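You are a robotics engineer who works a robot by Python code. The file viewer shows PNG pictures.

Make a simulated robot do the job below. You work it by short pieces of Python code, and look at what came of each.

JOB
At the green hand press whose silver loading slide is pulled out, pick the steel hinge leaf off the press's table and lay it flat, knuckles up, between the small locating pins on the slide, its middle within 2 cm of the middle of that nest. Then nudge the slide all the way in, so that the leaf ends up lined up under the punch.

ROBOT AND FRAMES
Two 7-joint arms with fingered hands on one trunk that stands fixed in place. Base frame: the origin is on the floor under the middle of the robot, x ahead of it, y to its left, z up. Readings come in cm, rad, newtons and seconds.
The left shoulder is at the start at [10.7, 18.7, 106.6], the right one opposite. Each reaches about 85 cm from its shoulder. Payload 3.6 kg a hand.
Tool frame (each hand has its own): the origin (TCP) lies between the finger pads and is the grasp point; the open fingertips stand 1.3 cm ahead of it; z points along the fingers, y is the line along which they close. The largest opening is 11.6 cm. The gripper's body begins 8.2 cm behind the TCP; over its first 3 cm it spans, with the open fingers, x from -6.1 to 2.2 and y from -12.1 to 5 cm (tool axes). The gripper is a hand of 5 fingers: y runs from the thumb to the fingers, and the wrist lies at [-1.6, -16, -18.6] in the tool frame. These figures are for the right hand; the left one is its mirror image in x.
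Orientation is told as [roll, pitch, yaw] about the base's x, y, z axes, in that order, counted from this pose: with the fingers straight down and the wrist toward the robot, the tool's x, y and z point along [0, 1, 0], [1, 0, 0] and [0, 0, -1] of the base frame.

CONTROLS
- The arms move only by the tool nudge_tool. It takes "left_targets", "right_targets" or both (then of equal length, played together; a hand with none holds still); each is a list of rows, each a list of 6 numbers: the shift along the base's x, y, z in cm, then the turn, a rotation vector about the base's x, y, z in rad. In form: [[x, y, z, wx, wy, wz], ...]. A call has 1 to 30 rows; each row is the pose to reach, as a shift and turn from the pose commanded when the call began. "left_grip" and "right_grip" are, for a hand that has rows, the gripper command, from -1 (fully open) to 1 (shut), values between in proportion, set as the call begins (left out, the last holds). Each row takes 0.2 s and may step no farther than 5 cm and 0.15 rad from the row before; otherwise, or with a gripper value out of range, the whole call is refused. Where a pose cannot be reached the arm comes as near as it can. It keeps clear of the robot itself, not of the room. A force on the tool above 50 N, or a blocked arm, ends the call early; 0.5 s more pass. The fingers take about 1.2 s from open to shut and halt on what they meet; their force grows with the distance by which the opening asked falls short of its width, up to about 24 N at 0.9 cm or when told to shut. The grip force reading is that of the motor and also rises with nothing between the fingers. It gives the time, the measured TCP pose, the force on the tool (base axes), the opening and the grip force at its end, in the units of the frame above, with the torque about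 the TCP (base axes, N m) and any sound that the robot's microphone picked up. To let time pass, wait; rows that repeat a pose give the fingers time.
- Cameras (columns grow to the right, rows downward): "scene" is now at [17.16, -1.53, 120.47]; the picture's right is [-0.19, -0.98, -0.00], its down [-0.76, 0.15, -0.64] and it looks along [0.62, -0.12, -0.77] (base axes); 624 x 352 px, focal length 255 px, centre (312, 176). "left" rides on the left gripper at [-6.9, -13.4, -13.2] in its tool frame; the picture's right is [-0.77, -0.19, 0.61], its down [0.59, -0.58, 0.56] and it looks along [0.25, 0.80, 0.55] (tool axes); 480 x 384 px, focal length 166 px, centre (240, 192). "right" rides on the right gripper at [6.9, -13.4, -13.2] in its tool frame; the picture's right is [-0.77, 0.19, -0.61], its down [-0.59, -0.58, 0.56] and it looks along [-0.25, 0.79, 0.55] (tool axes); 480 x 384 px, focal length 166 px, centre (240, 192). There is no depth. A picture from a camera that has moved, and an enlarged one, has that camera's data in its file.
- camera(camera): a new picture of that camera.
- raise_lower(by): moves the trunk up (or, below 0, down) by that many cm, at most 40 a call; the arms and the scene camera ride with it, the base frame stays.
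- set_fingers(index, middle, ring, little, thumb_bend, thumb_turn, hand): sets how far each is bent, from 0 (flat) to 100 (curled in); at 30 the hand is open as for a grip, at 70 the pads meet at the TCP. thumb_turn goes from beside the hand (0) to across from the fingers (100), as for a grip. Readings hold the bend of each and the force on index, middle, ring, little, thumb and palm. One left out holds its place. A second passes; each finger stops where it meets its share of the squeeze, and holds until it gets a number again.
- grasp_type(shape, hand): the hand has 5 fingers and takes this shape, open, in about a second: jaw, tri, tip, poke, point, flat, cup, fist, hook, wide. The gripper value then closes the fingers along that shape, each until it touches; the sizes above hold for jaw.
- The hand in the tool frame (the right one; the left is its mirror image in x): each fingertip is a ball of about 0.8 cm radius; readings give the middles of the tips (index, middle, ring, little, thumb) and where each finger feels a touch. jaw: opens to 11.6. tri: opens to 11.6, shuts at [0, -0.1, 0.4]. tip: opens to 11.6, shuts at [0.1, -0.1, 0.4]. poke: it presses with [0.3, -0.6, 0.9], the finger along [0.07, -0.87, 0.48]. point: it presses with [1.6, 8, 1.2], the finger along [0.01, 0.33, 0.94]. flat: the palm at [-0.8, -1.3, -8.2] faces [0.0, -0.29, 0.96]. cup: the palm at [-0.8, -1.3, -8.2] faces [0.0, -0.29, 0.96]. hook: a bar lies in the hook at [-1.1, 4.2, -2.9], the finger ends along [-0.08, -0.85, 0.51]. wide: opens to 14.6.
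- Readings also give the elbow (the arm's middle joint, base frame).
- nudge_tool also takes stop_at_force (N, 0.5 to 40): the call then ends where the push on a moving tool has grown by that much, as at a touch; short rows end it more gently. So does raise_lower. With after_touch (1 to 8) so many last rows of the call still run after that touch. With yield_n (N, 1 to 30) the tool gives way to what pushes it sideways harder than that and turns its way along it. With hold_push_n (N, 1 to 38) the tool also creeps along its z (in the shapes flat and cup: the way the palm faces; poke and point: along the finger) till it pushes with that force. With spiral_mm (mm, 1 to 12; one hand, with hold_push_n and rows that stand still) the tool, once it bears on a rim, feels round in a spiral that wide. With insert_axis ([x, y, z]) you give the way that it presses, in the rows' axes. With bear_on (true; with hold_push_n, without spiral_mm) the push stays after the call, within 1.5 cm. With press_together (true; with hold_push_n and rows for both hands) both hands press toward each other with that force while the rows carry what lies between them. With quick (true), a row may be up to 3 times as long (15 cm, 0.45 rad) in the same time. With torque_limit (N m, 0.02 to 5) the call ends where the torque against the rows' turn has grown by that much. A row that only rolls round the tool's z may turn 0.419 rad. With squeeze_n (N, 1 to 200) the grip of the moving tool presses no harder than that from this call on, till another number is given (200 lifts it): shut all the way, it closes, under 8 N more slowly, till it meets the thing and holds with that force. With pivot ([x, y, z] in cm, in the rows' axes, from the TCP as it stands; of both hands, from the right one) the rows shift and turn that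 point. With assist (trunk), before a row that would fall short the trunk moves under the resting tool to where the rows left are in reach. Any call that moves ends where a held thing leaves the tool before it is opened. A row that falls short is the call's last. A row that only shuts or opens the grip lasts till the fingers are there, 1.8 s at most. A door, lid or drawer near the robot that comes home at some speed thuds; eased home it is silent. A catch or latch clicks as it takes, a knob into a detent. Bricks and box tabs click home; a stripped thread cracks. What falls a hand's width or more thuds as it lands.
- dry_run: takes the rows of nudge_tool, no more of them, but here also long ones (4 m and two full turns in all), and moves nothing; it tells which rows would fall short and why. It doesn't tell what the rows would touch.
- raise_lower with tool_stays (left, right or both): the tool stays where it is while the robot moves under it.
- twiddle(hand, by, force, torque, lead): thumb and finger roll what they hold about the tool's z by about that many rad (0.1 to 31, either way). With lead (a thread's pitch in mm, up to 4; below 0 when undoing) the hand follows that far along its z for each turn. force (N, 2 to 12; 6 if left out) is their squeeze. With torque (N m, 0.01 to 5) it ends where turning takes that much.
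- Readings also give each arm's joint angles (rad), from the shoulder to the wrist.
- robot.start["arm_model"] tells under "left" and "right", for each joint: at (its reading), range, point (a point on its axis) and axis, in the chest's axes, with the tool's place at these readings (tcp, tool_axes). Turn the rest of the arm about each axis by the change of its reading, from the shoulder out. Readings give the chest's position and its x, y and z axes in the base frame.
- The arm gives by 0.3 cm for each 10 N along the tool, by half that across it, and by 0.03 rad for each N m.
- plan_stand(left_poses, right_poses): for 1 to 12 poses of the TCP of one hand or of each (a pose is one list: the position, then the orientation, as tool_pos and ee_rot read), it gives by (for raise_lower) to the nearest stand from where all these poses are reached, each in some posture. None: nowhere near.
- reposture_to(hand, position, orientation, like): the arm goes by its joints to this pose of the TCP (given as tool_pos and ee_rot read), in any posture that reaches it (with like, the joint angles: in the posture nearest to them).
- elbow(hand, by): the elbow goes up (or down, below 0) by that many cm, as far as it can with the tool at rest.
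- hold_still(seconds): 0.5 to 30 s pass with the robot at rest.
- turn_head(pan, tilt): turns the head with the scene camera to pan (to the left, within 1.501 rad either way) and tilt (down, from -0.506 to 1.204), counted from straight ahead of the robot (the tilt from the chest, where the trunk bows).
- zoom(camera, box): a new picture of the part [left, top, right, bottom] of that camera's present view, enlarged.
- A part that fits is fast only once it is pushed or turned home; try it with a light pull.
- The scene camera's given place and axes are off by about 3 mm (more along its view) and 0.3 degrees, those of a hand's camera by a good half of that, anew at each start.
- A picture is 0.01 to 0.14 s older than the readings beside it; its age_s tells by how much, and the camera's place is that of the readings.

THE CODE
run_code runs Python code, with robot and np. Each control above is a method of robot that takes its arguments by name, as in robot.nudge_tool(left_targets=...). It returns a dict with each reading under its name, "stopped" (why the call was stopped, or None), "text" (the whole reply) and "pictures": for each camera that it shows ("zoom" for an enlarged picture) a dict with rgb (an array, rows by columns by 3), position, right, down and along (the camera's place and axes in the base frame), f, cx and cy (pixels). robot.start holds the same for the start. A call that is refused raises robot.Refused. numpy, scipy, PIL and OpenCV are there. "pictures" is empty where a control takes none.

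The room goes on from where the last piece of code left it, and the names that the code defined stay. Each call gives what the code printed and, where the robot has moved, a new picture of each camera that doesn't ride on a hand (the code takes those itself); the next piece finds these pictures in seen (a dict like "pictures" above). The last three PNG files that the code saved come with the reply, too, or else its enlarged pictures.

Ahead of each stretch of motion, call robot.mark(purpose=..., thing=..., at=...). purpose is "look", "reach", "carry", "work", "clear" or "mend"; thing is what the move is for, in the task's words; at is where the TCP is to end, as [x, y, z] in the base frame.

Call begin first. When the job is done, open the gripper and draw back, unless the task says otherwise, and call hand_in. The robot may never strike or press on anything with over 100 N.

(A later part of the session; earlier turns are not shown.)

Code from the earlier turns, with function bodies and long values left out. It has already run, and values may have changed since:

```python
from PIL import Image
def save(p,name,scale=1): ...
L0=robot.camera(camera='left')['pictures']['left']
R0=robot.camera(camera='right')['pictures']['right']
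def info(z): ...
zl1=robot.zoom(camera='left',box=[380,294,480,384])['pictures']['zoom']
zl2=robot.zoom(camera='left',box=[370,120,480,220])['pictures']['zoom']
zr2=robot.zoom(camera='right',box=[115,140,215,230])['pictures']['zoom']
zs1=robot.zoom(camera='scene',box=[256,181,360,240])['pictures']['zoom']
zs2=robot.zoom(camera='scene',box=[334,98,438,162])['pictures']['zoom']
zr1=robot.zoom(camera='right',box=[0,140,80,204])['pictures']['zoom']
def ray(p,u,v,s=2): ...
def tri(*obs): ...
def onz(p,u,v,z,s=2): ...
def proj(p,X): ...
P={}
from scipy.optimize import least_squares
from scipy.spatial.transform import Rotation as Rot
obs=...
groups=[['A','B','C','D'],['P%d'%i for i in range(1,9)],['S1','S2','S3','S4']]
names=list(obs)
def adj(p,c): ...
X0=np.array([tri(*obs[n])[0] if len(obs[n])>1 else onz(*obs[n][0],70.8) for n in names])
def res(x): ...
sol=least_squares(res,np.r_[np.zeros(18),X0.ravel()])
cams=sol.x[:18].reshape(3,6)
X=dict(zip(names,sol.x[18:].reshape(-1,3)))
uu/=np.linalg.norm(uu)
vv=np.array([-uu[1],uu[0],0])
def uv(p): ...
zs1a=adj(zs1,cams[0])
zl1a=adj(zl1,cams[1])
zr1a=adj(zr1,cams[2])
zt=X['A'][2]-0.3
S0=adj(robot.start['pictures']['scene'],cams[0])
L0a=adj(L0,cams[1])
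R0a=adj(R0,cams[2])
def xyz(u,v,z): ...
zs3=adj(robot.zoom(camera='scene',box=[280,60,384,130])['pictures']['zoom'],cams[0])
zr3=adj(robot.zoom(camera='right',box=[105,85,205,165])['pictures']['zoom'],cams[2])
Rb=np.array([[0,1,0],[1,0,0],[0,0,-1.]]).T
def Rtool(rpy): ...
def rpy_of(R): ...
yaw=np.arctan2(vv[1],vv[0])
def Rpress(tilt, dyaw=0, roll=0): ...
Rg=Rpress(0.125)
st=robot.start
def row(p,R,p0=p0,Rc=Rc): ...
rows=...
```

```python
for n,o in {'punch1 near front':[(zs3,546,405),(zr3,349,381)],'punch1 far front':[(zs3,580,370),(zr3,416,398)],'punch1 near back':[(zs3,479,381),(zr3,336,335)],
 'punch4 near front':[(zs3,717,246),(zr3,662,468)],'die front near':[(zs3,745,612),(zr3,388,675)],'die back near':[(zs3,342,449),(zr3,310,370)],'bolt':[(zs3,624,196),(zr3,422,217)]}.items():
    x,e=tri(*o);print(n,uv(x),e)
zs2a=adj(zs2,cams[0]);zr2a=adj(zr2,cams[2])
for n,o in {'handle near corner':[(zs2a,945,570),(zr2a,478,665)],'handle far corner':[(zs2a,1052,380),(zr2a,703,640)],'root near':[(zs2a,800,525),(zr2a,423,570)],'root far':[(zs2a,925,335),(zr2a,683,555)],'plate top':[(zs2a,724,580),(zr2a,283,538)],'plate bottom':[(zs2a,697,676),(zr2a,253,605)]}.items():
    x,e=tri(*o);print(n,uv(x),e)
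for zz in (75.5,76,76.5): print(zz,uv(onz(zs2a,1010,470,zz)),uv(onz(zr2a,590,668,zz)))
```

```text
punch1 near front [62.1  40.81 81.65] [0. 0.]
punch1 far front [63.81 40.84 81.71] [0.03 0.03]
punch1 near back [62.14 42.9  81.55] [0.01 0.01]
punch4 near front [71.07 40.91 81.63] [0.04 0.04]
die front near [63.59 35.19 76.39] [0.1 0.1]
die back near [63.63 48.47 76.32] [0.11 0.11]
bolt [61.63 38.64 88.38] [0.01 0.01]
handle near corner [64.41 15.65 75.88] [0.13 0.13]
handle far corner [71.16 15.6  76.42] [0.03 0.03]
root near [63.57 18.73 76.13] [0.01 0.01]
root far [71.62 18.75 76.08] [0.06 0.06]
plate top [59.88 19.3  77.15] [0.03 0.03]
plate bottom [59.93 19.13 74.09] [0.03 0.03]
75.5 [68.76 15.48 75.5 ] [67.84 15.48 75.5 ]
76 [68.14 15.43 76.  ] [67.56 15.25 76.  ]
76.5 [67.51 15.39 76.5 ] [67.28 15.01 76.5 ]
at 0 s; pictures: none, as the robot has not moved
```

```python
from scipy.spatial.transform import Slerp
cmd={'p':np.array(robot.start['right_tool_pos'],float),'R':Rtool(robot.start['right_ee_rot'])}
def show(r):
    print('stopped',r['stopped'],'t',r['time'])
    p=np.array(r['right_tool_pos']);R=Rtool(r['right_ee_rot'])
    print('tcp',p,'uv',uv(p),'rot',r['right_ee_rot'],'F',r['right_ft_force'],'T',r['right_torque'])
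    print('width',r['right_width'],'grip',r['right_grasp_force'],'ff',r['right_finger forces'],'bend',r['right_bend'])
    print('tips tool',r['right_fingertips'])
    print('tips uv',[list(np.round(uv(p+R@np.array(t)),2)) for t in r['right_fingertips']].__repr__().replace('np.float64',''))
    print('joints',r['right_joint angles'],'elbow',r['right_elbow'],'chest',r['chest position'])
    for l in r['text'].split('\n'):
        if any(w in l for w in('sound','touch','heard','short')): print(l)
def bez(pts,t):
    pts=[np.array(p,float) for p in pts]
    while len(pts)>1: pts=[a+(b-a)*t for a,b in zip(pts,pts[1:])]
    return pts[0]
def path(ctrl,R1,n,rot_end=1.0,ease=True):
    p0,R0=cmd['p'],cmd['R'];rv=Rot.from_matrix(R1@R0.T).as_rotvec()
    ts=np.linspace(0,1,400);C=np.array([bez([p0]+ctrl,t) for t in ts]);s=np.r_[0,np.cumsum(np.linalg.norm(np.diff(C,axis=0),axis=1))]
    rows=[]
    for i in range(1,n+1):
        t=i/n;e=(0.5-0.5*np.cos(np.pi*t)) if ease else t
        p=np.array([np.interp(e*s[-1],s,C[:,k]) for k in range(3)])
        tr=min(1,t/rot_end);er=(0.5-0.5*np.cos(np.pi*tr)) if ease else tr
        rows.append([float(x) for x in list(p-p0)+list(rv*er)])
    return rows
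def go(rows,**kw):
    r=robot.nudge_tool(right_targets=rows,**kw)
    if r['stopped'] is None:
        cmd['p']=cmd['p']+np.array(rows[-1][:3]);cmd['R']=Rot.from_rotvec(rows[-1][3:]).as_matrix()@cmd['R']
    else:
        cmd['p']=np.array(r['right_tool_pos'],float);cmd['R']=Rtool(r['right_ee_rot'])
    show(r);return r
Rg=Rpress(0.118)
pre=xyz(37.7,30.2,75.0)
rows=path([xyz(39,27,88),pre],Rg,16,0.9)
print(np.array(rows))
print(robot.dry_run(right_targets=rows)['text'])
robot.mark(purpose='reach',thing='steel hinge leaf',at=[float(x) for x in xyz(37.7,30.2,71.3)])
r=robot.grasp_type(shape='tri',hand='right');show(r)
r=go(rows,right_grip=1-2*7.9/11.6)
R1=robot.camera(camera='right')['pictures']['right'];save(R1,'R1.png',2.5);info(R1)
```

```text
[[  0.01   0.41  -0.13   0.    -0.     0.01]
 [  0.05   1.63  -0.53   0.    -0.01   0.04]
 [  0.11   3.6   -1.2    0.    -0.01   0.08]
 [  0.2    6.24  -2.13   0.01  -0.02   0.14]
 [  0.32   9.44  -3.32   0.01  -0.03   0.21]
 [  0.46  13.05  -4.77   0.02  -0.04   0.29]
 [  0.62  16.91  -6.48   0.02  -0.05   0.37]
 [  0.81  20.84  -8.43   0.03  -0.07   0.46]
 [  1.03  24.65 -10.6    0.03  -0.08   0.54]
 [  1.26  28.15 -12.96   0.04  -0.09   0.61]
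 [  1.51  31.13 -15.44   0.04  -0.1    0.68]
 [  1.76  33.45 -17.93   0.04  -0.11   0.73]
 [  2.    35.03 -20.23   0.05  -0.11   0.76]
 [  2.19  35.93 -22.1    0.05  -0.11   0.78]
 [  2.32  36.33 -23.3    0.05  -0.11   0.78]
 [  2.36  36.44 -23.72   0.05  -0.11   0.78]]
every row is in reach
right fingertips at the last pose, as now bent (base frame): [[52.0, 0.0, 75.3], [53.3, -1.4, 75.3], [54.6, -2.7, 75.8], [55.5, -4.0, 77.8], [43.3, -10.0, 73.9]]
stopped None t 0.9
tcp [ 45.61 -41.88  98.73] uv [61.86  2.78 98.73] rot [-0.002, 0.001, -0.001] F [-0.5, -0.1, 0.4] T [0.0, -0.01, 0.0]
width 10.66 grip 0.2 ff [0.0, 0.0, 0.0, 0.0, 0.0, 0.0] bend [30.0, 30.0, 93.0, 92.0, 36.0, 98.0]
tips tool [[0.98, 6.57, 0.44], [-1.0, 6.58, 0.47], [-2.72, -2.61, -4.76], [-3.68, -2.77, -5.2], [-0.05, -6.66, 0.43]]
tips uv [[(65.8), (8.13), (98.28)], [(67.21), (6.73), (98.26)], [(61.94), (-0.98), (103.5)], [(62.5), (-1.77), (103.94)], [(57.19), (-1.97), (98.31)]]
joints [-0.332, 1.415, 1.026, 2.114, 1.447, -1.258, 0.365] elbow [5.07, -50.27, 104.0] chest [6.44, 0.11, 105.83]
stopped None t 5.0
tcp [47.99 -5.33 75.08] uv [37.63 30.25 75.08] rot [0.003, -0.117, 0.785] F [-0.8, 0.2, 0.7] T [0.01, 0.0, 0.02]
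width 7.82 grip 0.0 ff [0.0, 0.1, 0.0, 0.1, 0.0, 0.0] bend [43.0, 43.0, 95.0, 96.0, 43.0, 99.0]
tips tool [[1.01, 4.74, 0.51], [-1.07, 4.72, 0.43], [-2.49, -2.75, -5.18], [-3.7, -2.93, -6.04], [0.0, -4.79, 0.51]]
tips uv [[(36.61), (35.02), (75.13)], [(38.69), (34.99), (75.2)], [(40.14), (26.92), (79.9)], [(41.36), (26.65), (80.73)], [(37.64), (25.56), (74.01)]]
joints [0.513, 0.993, -0.6, 2.285, 0.672, -0.827, 0.382] elbow [20.13, -42.89, 88.55] chest [6.43, 0.14, 105.85]
{'position': array([ 32.72, -10.78,  86.7 ]), 'right': array([ 0.63, -0.46,  0.63]), 'down': array([ 0.06, -0.77, -0.63]), 'along': array([ 0.78,  0.43, -0.46]), 'f': 165.7, 'cx': 240.0, 'cy': 192.0, 'age_s': 0.025} (384, 480, 3)
at 5 s; pictures: scene, R1.png
```

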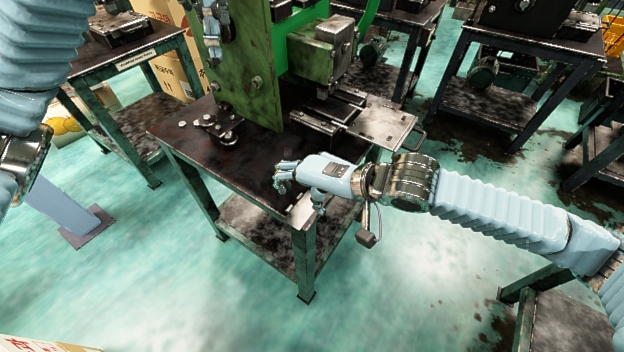

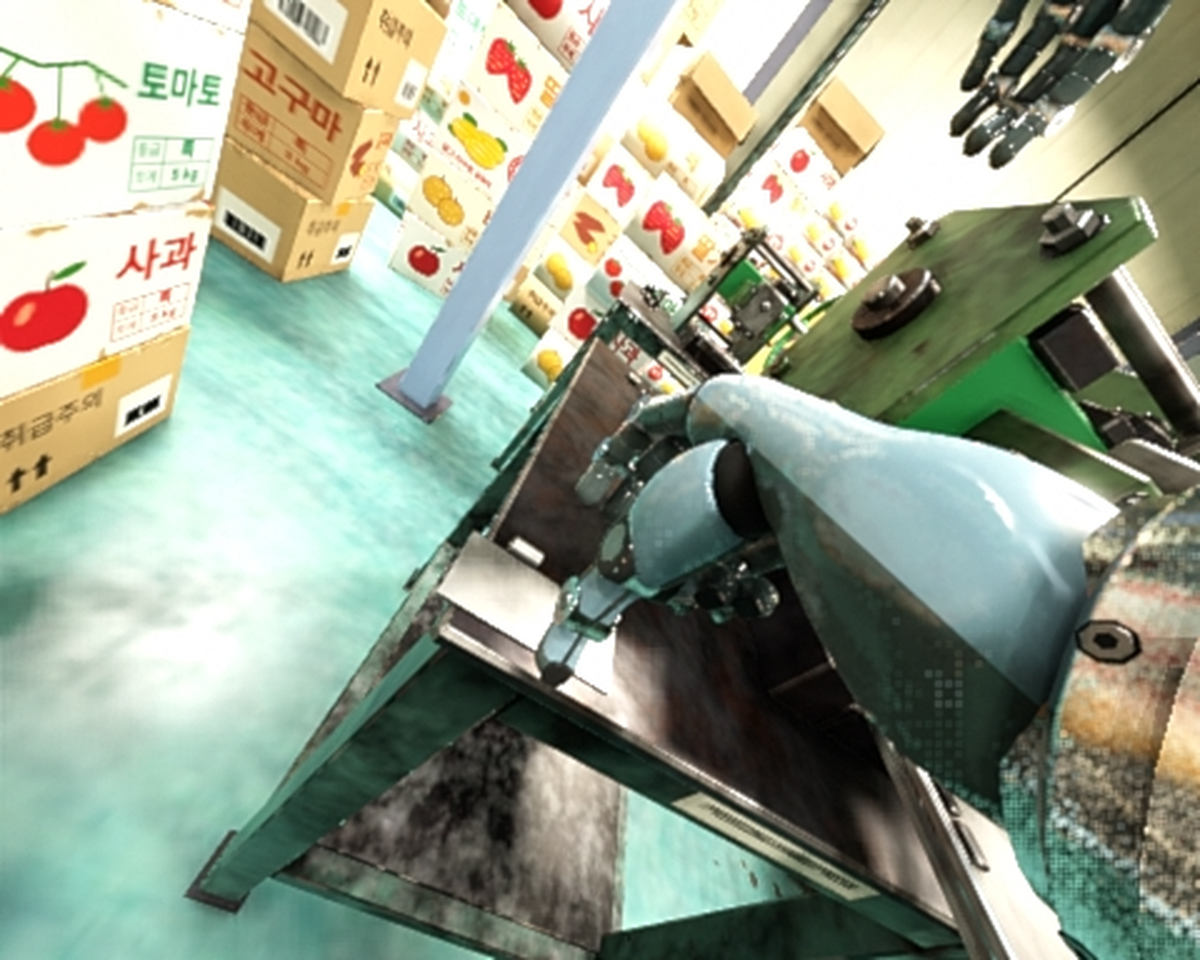

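```python
from PIL import ImageDraw
Rt0=Rtool(robot.start['right_ee_rot'])
def adjR(p,r):
    M=Rtool(r['right_ee_rot'])@Rt0.T
    return adj(p,np.r_[M@cams[2,:3],M@cams[2,3:]])
def tips(r):
    p=np.array(r['right_tool_pos']);R=Rtool(r['right_ee_rot']);return [p+R@np.array(t) for t in r['right_fingertips']]
def overlay(p,name,pts=(),balls=(),s=2):
    im=Image.fromarray(p['rgb']);im=im.resize((im.width*s,im.height*s),Image.LANCZOS);d=ImageDraw.Draw(im)
    for X_ in pts:
        a=proj(p,X_)*s;d.line([a[0]-6,a[1],a[0]+6,a[1]],fill='red');d.line([a[0],a[1]-6,a[0],a[1]+6],fill='red')
    for X_ in balls:
        a=proj(p,X_)*s;rr=0.8*p['f']*s/((X_-p['position'])@p['along']);d.ellipse([a[0]-rr,a[1]-rr,a[0]+rr,a[1]+rr],outline='yellow')
    im.save(name)
leafpts=[X[k] for k in 'ABCD']+[xyz(u,33.0,70.9) for u in(34.87,36.65,38.8,40.62)]
a=adjR(robot.zoom(camera='right',box=[160,180,280,290])['pictures']['zoom'],r)
b=adj(robot.zoom(camera='scene',box=[240,155,360,240])['pictures']['zoom'],cams[0])
c=adj(robot.zoom(camera='left',box=[370,284,480,384])['pictures']['zoom'],cams[1])
T=tips(r);T=[T[0],T[1],T[4]]
overlay(a,'a.png',leafpts,T);overlay(b,'b.png',leafpts,T);overlay(c,'c.png',leafpts,T)
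```

```text
at 5 s; pictures: a.png, b.png, c.png
```

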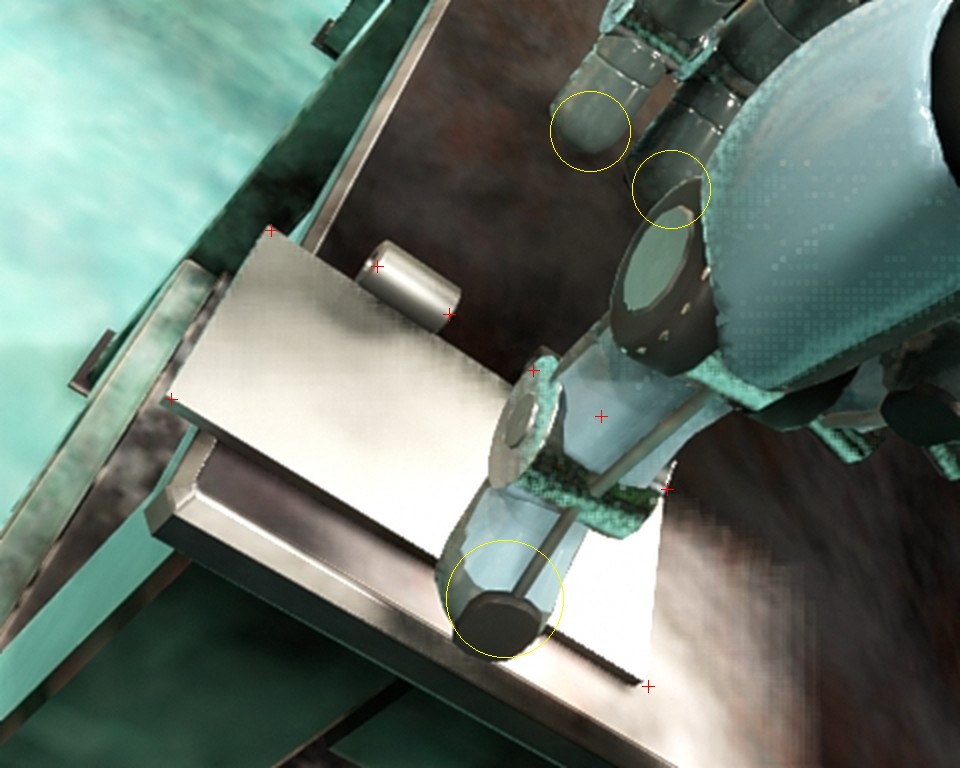

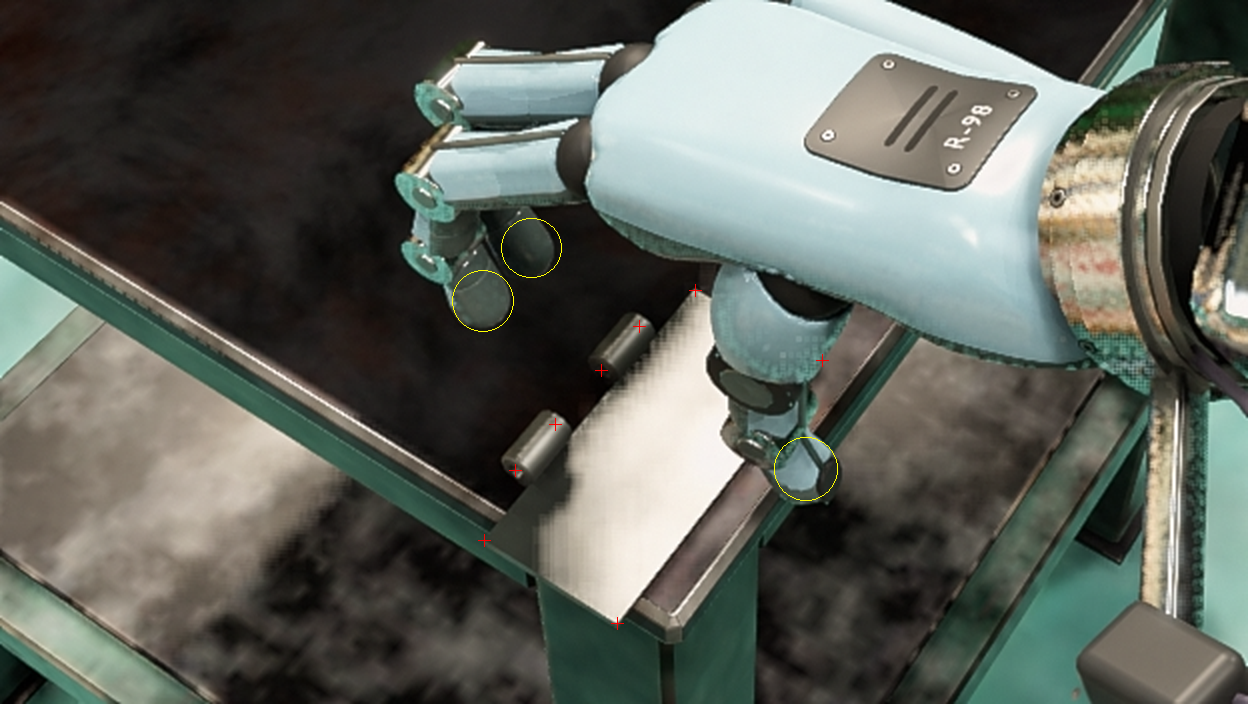

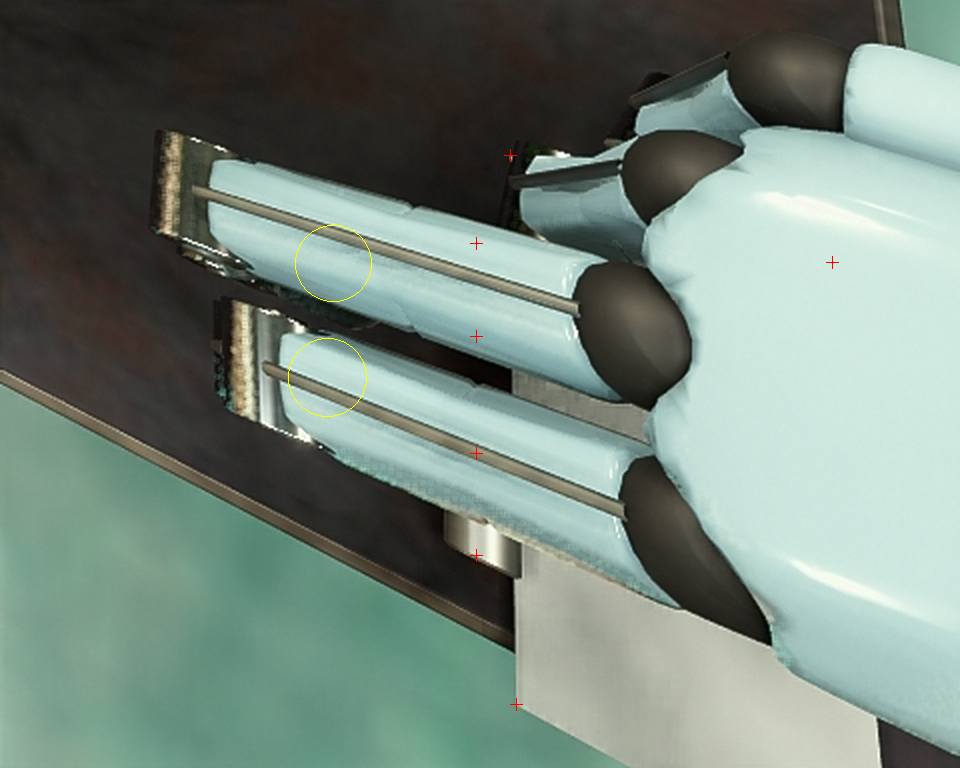

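```python
pt=np.array(r['right_tool_pos']);Rt=Rtool(r['right_ee_rot'])
for n,o in {'IP cap':[(a,518,420),(b,755,445)],'MCP cap':[(a,657,258),(b,745,385)],'nail':[(a,500,625),(b,829,473)]}.items():
    x,e=tri(*o);print(n,uv(x),e,'tool',Rt.T@(x-pt))
b2=adj(robot.zoom(camera='scene',box=[300,185,340,225])['pictures']['zoom'],cams[0])
a2=adjR(robot.zoom(camera='right',box=[195,215,275,285])['pictures']['zoom'],r)
overlay(b2,'b2.png',[],T,3);overlay(a2,'a2.png',[],T,2)
```

```text
IP cap [36.12 26.19 76.37] [0.13 0.13] tool [ 1.52 -3.89 -1.75]
MCP cap [35.65 26.17 79.65] [0.09 0.09] tool [ 2.   -3.52 -5.  ]
nail [37.49 24.84 74.51] [0.1 0.1] tool [ 0.15 -5.45 -0.07]
at 5 s; pictures: b2.png, a2.png
```

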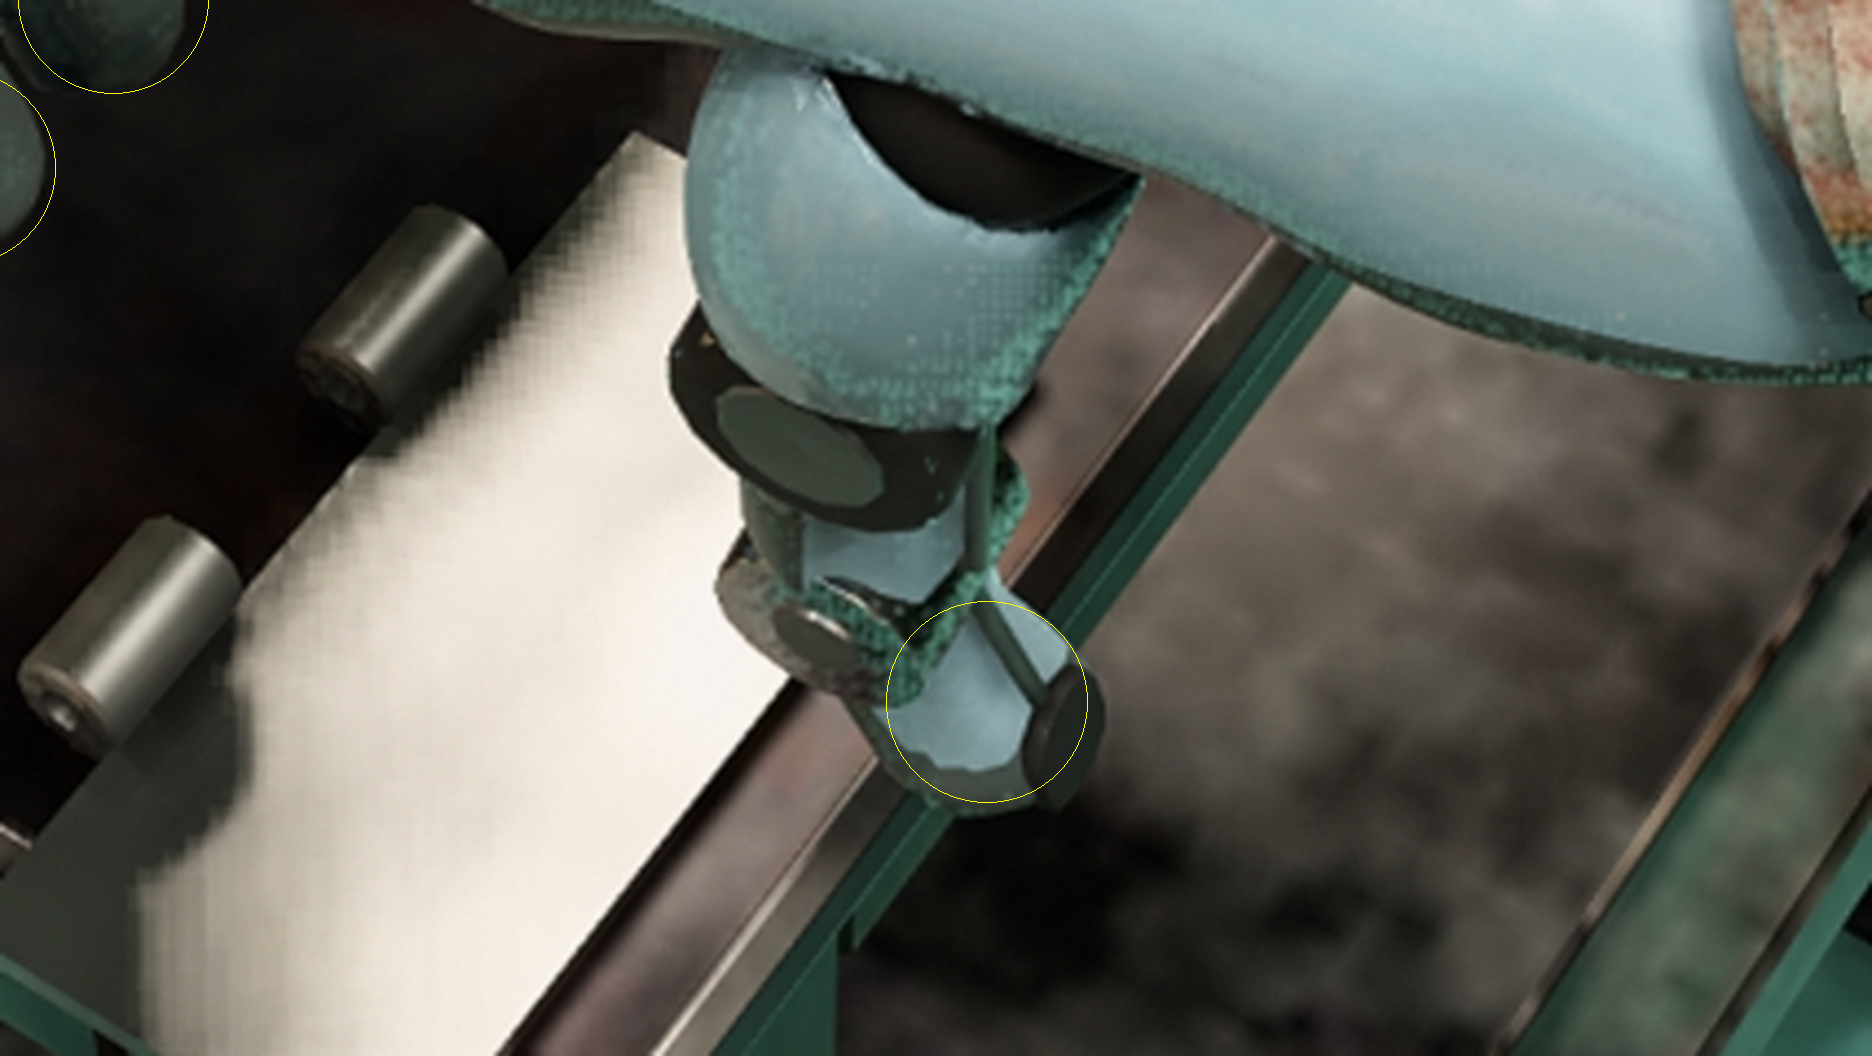

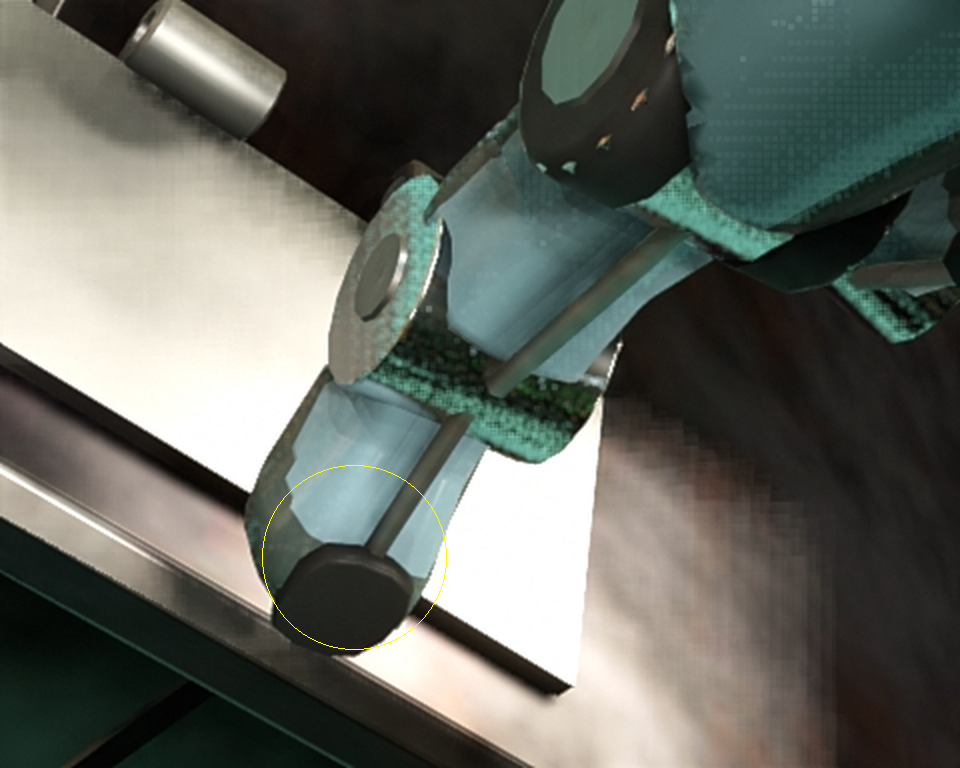

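```python
rows=path([xyz(37.72,30.2,71.22)],Rg,8)
r=go(rows,stop_at_force=3)
a=adjR(robot.zoom(camera='right',box=[160,180,280,290])['pictures']['zoom'],r)
b=adj(robot.zoom(camera='scene',box=[256,175,360,240])['pictures']['zoom'],cams[0])
T=tips(r);T=[T[0],T[1],T[4]]
overlay(a,'a.png',leafpts,T);overlay(b,'b.png',leafpts,T)
```

```text
stopped None t 7.3
tcp [47.93 -5.28 71.19] uv [37.55 30.25 71.19] rot [0.003, -0.117, 0.785] F [-0.7, -0.1, 0.1] T [-0.01, 0.01, -0.01]
width 7.82 grip 0.1 ff [0.0, 0.0, 0.0, 0.0, 0.0, 0.0] bend [43.0, 43.0, 95.0, 96.0, 43.0, 99.0]
tips tool [[1.01, 4.74, 0.51], [-1.07, 4.72, 0.43], [-2.49, -2.75, -5.18], [-3.7, -2.93, -6.04], [0.0, -4.79, 0.51]]
tips uv [[(36.53), (35.01), (71.24)], [(38.61), (34.99), (71.31)], [(40.07), (26.92), (76.01)], [(41.28), (26.64), (76.84)], [(37.56), (25.55), (70.12)]]
joints [0.459, 0.953, -0.642, 2.211, 0.613, -0.745, 0.337] elbow [19.28, -42.66, 86.92] chest [6.43, 0.14, 105.85]
at 7 s; pictures: scene, a.png, b.png
```

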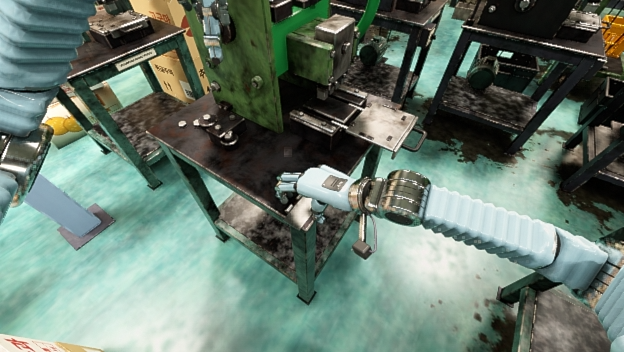

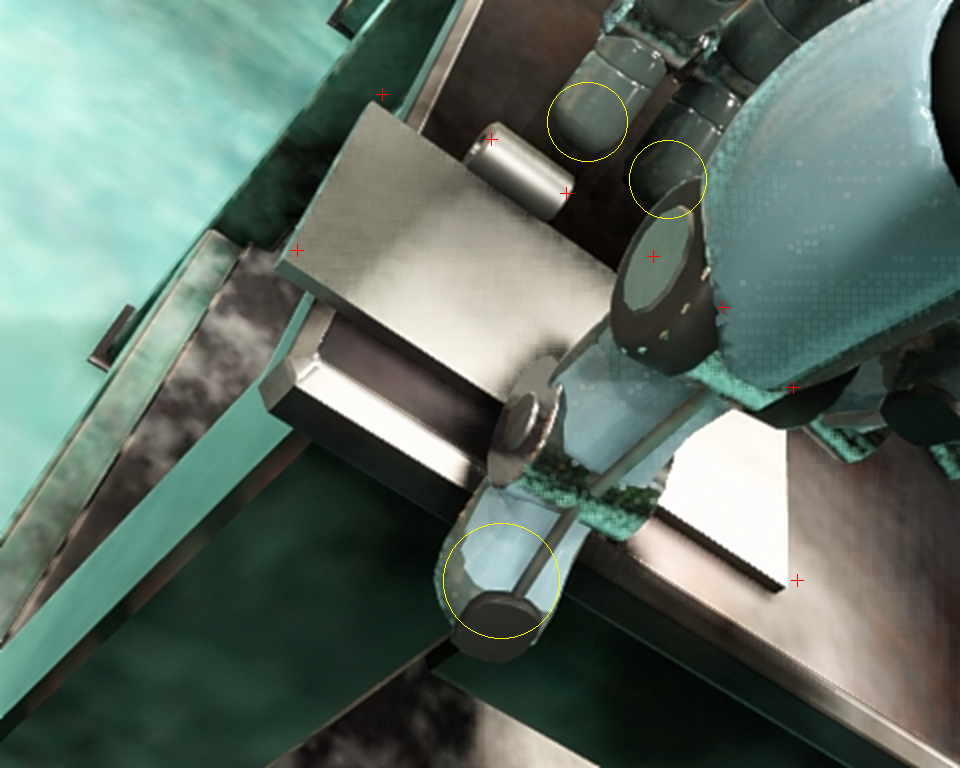

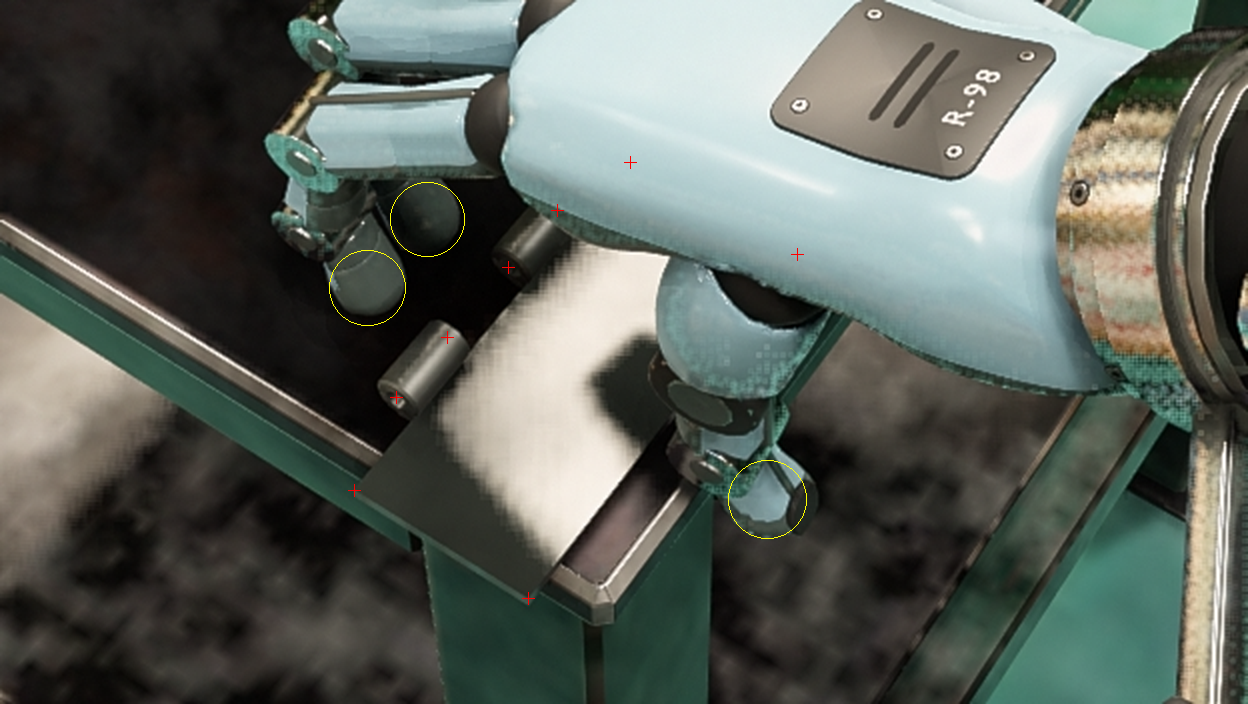

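```python
def camtool(p,r):
    R=Rtool(r['right_ee_rot']);return R.T@(p['position']-np.array(r['right_tool_pos'])),R.T@p['along'],R.T@p['right']
np.set_printoptions(precision=3)
araw=robot.zoom(camera='right',box=[160,180,280,290])['pictures']['zoom']
print(camtool(R0,robot.start));print(camtool(araw,r));print(R1['position'],Rt.T@(R1['position']-pt),Rt.T@R1['along'])
for (u_,v_) in [(373,101),(279,262),(788,586)]:
    print(uv(onz(a,u_,v_,70.69)))
# camera shift that fits the known leaf corners
def f(t):
    q=dict(a);q['position']=a['position']+t
    return np.concatenate([proj(q,X[k])*2-w for k,w in (('D',(373,101)),('C',(279,262)),('B',(788,586)))])
s_=least_squares(f,np.zeros(3));print('cam shift',uv(s_.x),s_.fun)
```

```text
(array([  7.083, -13.426, -13.197]), array([-0.248,  0.795,  0.554]), array([-0.769,  0.186, -0.612]))
(array([  6.879, -13.393, -13.264]), array([-0.249,  0.794,  0.555]), array([-0.768,  0.187, -0.612]))
[ 32.72 -10.78  86.7 ] [  6.978 -13.197 -13.23 ] [-0.247  0.795  0.554]
[32.666 32.131 70.69 ]
[32.636 27.717 70.69 ]
[42.465 27.883 70.69 ]
cam shift [0.102 0.138 0.161] [-2.311  0.31   3.293 -3.021 -1.61   3.177]
at 7 s; pictures: 030_zoom.png
```

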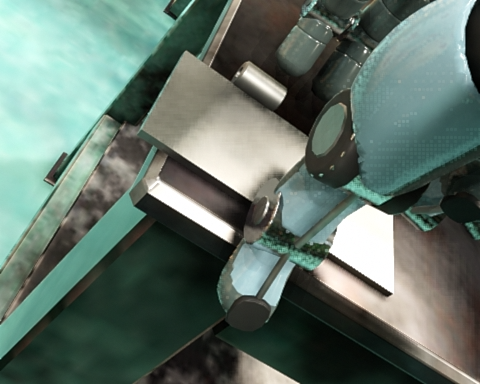

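```python
np.set_printoptions(precision=2)
d=-vv*1.5
rows=[[float(x) for x in list(d*k)+[0,0,0]] for k in (0.2,0.55,0.85,1.0)]
robot.mark(purpose='reach',thing='steel hinge leaf',at=[float(x) for x in cmd['p']+d])
r=go(rows)
r=go([[0,0,0,0,0,0]],right_grip=1,squeeze_n=14)
a=adjR(robot.zoom(camera='right',box=[160,180,280,290])['pictures']['zoom'],r)
b=adj(robot.zoom(camera='scene',box=[256,175,360,240])['pictures']['zoom'],cams[0])
T=tips(r);T=[T[0],T[1],T[4]]
overlay(a,'a.png',leafpts,T);overlay(b,'b.png',leafpts,T)
print(r['text'])
```

```text
stopped None t 8.4
tcp [46.78 -6.33 71.26] uv [37.49 28.69 71.26] rot [0.003, -0.118, 0.785] F [-0.6, 0.5, 0.0] T [0.02, 0.01, 0.02]
width 7.84 grip 0.0 ff [0.3, 0.2, 0.0, 0.1, 0.0, 0.0] bend [42.0, 43.0, 95.0, 96.0, 43.0, 99.0]
tips tool [[0.99, 4.8, 0.49], [-1.01, 4.77, 0.39], [-2.49, -2.75, -5.18], [-3.7, -2.93, -6.04], [0.0, -4.79, 0.51]]
tips uv [[(36.49), (33.51), (71.34)], [(38.49), (33.48), (71.43)], [(40.0), (25.36), (76.07)], [(41.21), (25.08), (76.9)], [(37.49), (23.99), (70.19)]]
joints [0.415, 0.99, -0.625, 2.243, 0.613, -0.721, 0.339] elbow [17.78, -43.67, 87.43] chest [6.43, 0.14, 105.85]
stopped None t 9.9
tcp [46.77 -6.34 71.26] uv [37.49 28.68 71.26] rot [0.003, -0.117, 0.785] F [0.6, -0.1, 1.1] T [-0.05, 0.02, 0.01]
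width 4.91 grip 14.0 ff [4.6, 2.5, 0.0, 0.0, 7.0, 0.1] bend [52.0, 53.0, 97.0, 98.0, 54.0, 100.0]
tips tool [[0.8, 3.32, 0.56], [-0.81, 3.2, 0.4], [-2.65, -2.73, -5.52], [-3.72, -2.92, -6.31], [0.0, -3.21, 0.52]]
tips uv [[(36.68), (32.04), (71.09)], [(38.29), (31.9), (71.23)], [(40.16), (25.33), (76.42)], [(41.23), (25.05), (77.17)], [(37.49), (25.55), (70.37)]]
joints [0.417, 0.991, -0.627, 2.243, 0.614, -0.723, 0.339] elbow [17.78, -43.67, 87.43] chest [6.42, 0.14, 105.85]
right_touch: [[1.02, 2.78, 0.34], [-1.36, 2.9, 0.44], -, -, [0.0, -2.65, 0.59]]
time: 9.9
left_tool_pos: [60.93, 5.02, 103.77]
left_ee_rot: [-0.002, -0.002, 0.001]
left_ft_force: [0.0, 0.5, 0.8]
left_mean force: [-0.01, 0.01, -0.09]
left_torque: [-0.02, -0.01, -0.01]
left_width: 11.56
left_grasp_force: 0.0
left_shape: jaw
left_bend: [30.0, 30.0, 30.0, 30.0, 30.0, 98.0]
left_finger forces: [0.1, 0.0, 0.0, 0.1, 0.1, 0.1]
left_fingertips: [[-0.92, 6.6, 0.55], [1.01, 6.68, 0.53], [2.76, 6.58, -0.01], [4.41, 6.61, -2.03], [-0.05, -6.71, 0.32]]
left_joint angles: [1.477, 0.632, -0.452, 1.904, 0.665, -2.002, 0.932]
left_elbow: [40.68, 27.39, 102.97]
right_tool_pos: [46.77, -6.34, 71.26]
right_ee_rot: [0.003, -0.117, 0.785]
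right_ft_force: [0.6, -0.1, 1.1]
right_mean force: [0.41, 0.14, 0.26]
right_torque: [-0.05, 0.02, 0.01]
right_width: 4.91
right_grasp_force: 14.0
right_shape: tri
right_bend: [52.0, 53.0, 97.0, 98.0, 54.0, 100.0]
right_finger forces: [4.6, 2.5, 0.0, 0.0, 7.0, 0.1]
right_fingertips: [[0.8, 3.32, 0.56], [-0.81, 3.2, 0.4], [-2.65, -2.73, -5.52], [-3.72, -2.92, -6.31], [0.0, -3.21, 0.52]]
right_touch: [[1.02, 2.78, 0.34], [-1.36, 2.9, 0.44], -, -, [0.0, -2.65, 0.59]]
right_joint angles: [0.417, 0.991, -0.627, 2.243, 0.614, -0.723, 0.339]
right_elbow: [17.78, -43.67, 87.43]
right joints allow a turn about the tool's z of: [1.571, -0.349]
trunk travel left (down, up): [-25.0, 51.2]
chest position: [6.42, 0.14, 105.85]
chest axes: [[0.9771, 0.0, -0.2129], [0.0, 1.0, 0.0001], [0.2129, -0.0001, 0.9771]]
head pan, tilt: [-0.195, 0.88]
at 10 s; pictures: scene, a.png, b.png
```

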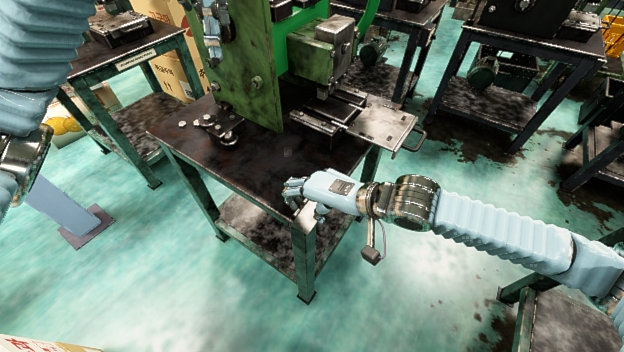

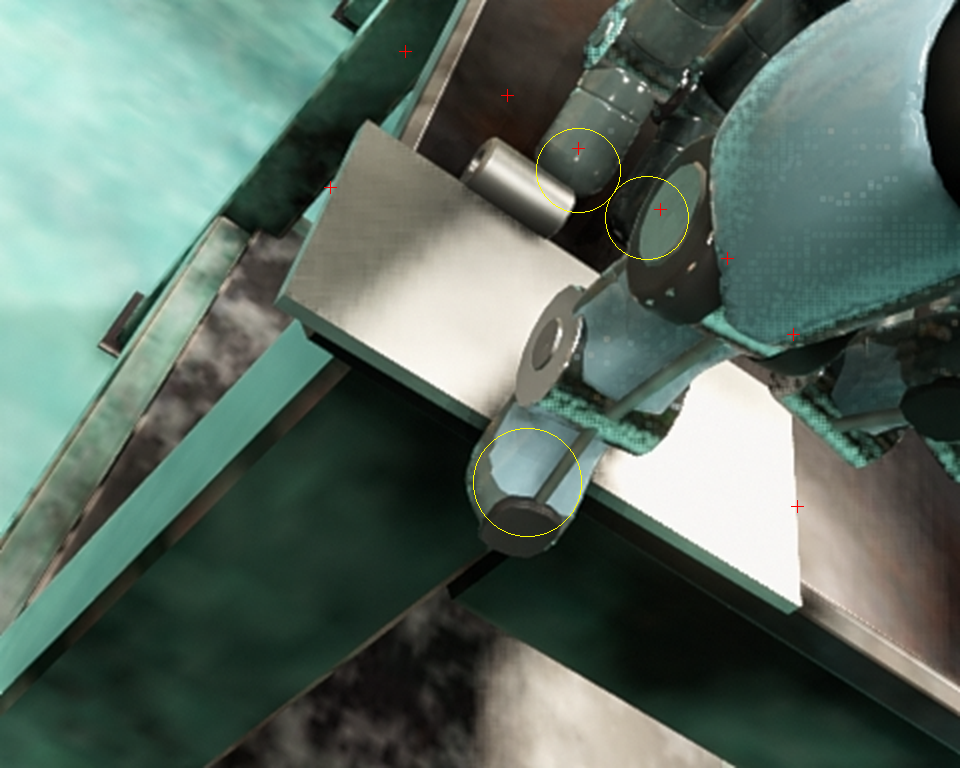

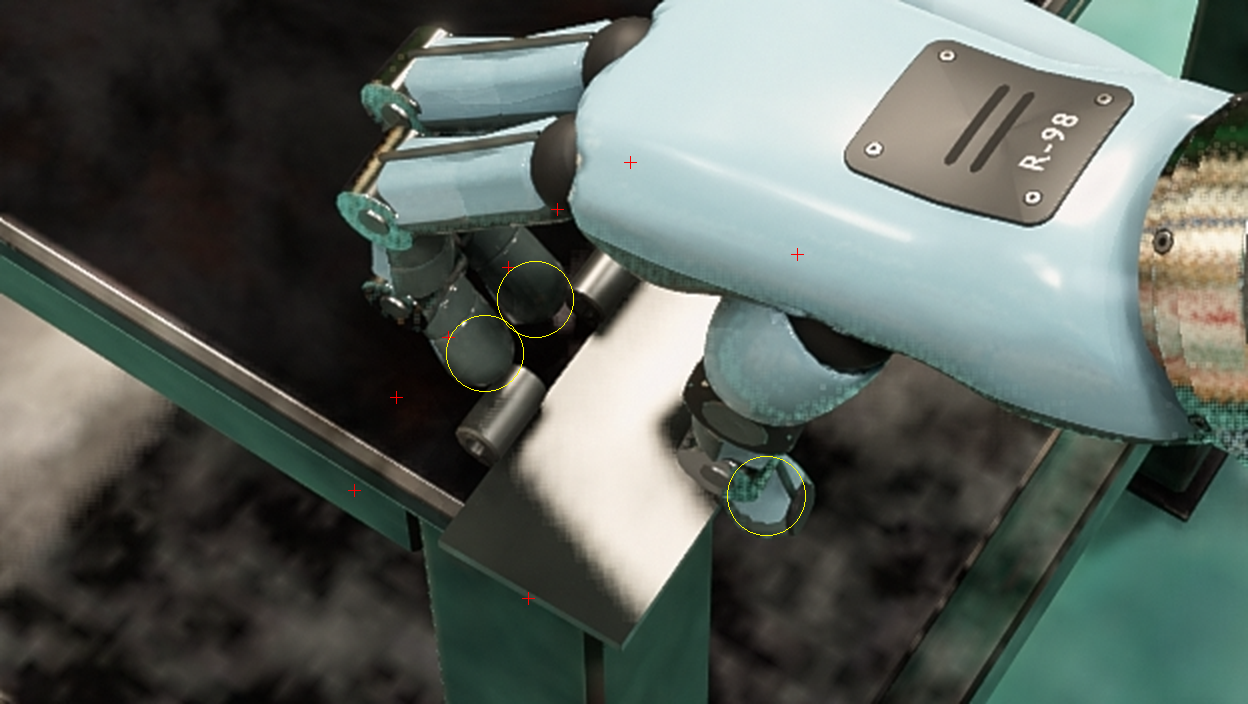

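```python
robot.mark(purpose='carry',thing='steel hinge leaf',at=[float(x) for x in xyz(67.4,27.2,78.6)])
rows=path([cmd['p']+np.array([0,0,4.0])],cmd['R'],6)
r=go(rows)
a=adjR(robot.zoom(camera='right',box=[160,180,280,290])['pictures']['zoom'],r)
b=adj(robot.zoom(camera='scene',box=[256,165,360,230])['pictures']['zoom'],cams[0])
T=tips(r);T=[T[0],T[1],T[4]]
overlay(a,'a.png',[],T);overlay(b,'b.png',[],T)
```

```text
stopped stopped in row 4 (right hand): the held thing left the tool; the commanded pose is now the measured one t 11.2
tcp [46.91 -6.47 72.79] uv [37.68 28.68 72.79] rot [0.005, -0.117, 0.785] F [0.7, 0.1, 0.2] T [0.03, 0.03, -0.01]
width 1.13 grip 0.1 ff [0.0, 0.1, 0.0, 0.0, 0.0, 0.1] bend [67.0, 66.0, 95.0, 96.0, 64.0, 100.0]
tips tool [[0.91, 1.32, 0.41], [-0.9, 1.37, 0.38], [-2.56, -2.62, -5.17], [-3.7, -2.9, -5.99], [-0.02, -1.55, 0.44]]
tips uv [[(36.76), (30.04), (72.54)], [(38.57), (30.09), (72.57)], [(40.27), (25.48), (77.61)], [(41.42), (25.11), (78.38)], [(37.7), (27.2), (72.17)]]
joints [0.435, 1.014, -0.604, 2.274, 0.644, -0.75, 0.354] elbow [18.7, -43.98, 88.1] chest [6.43, 0.13, 105.85]
at 11 s; pictures: scene, a.png, b.png
```

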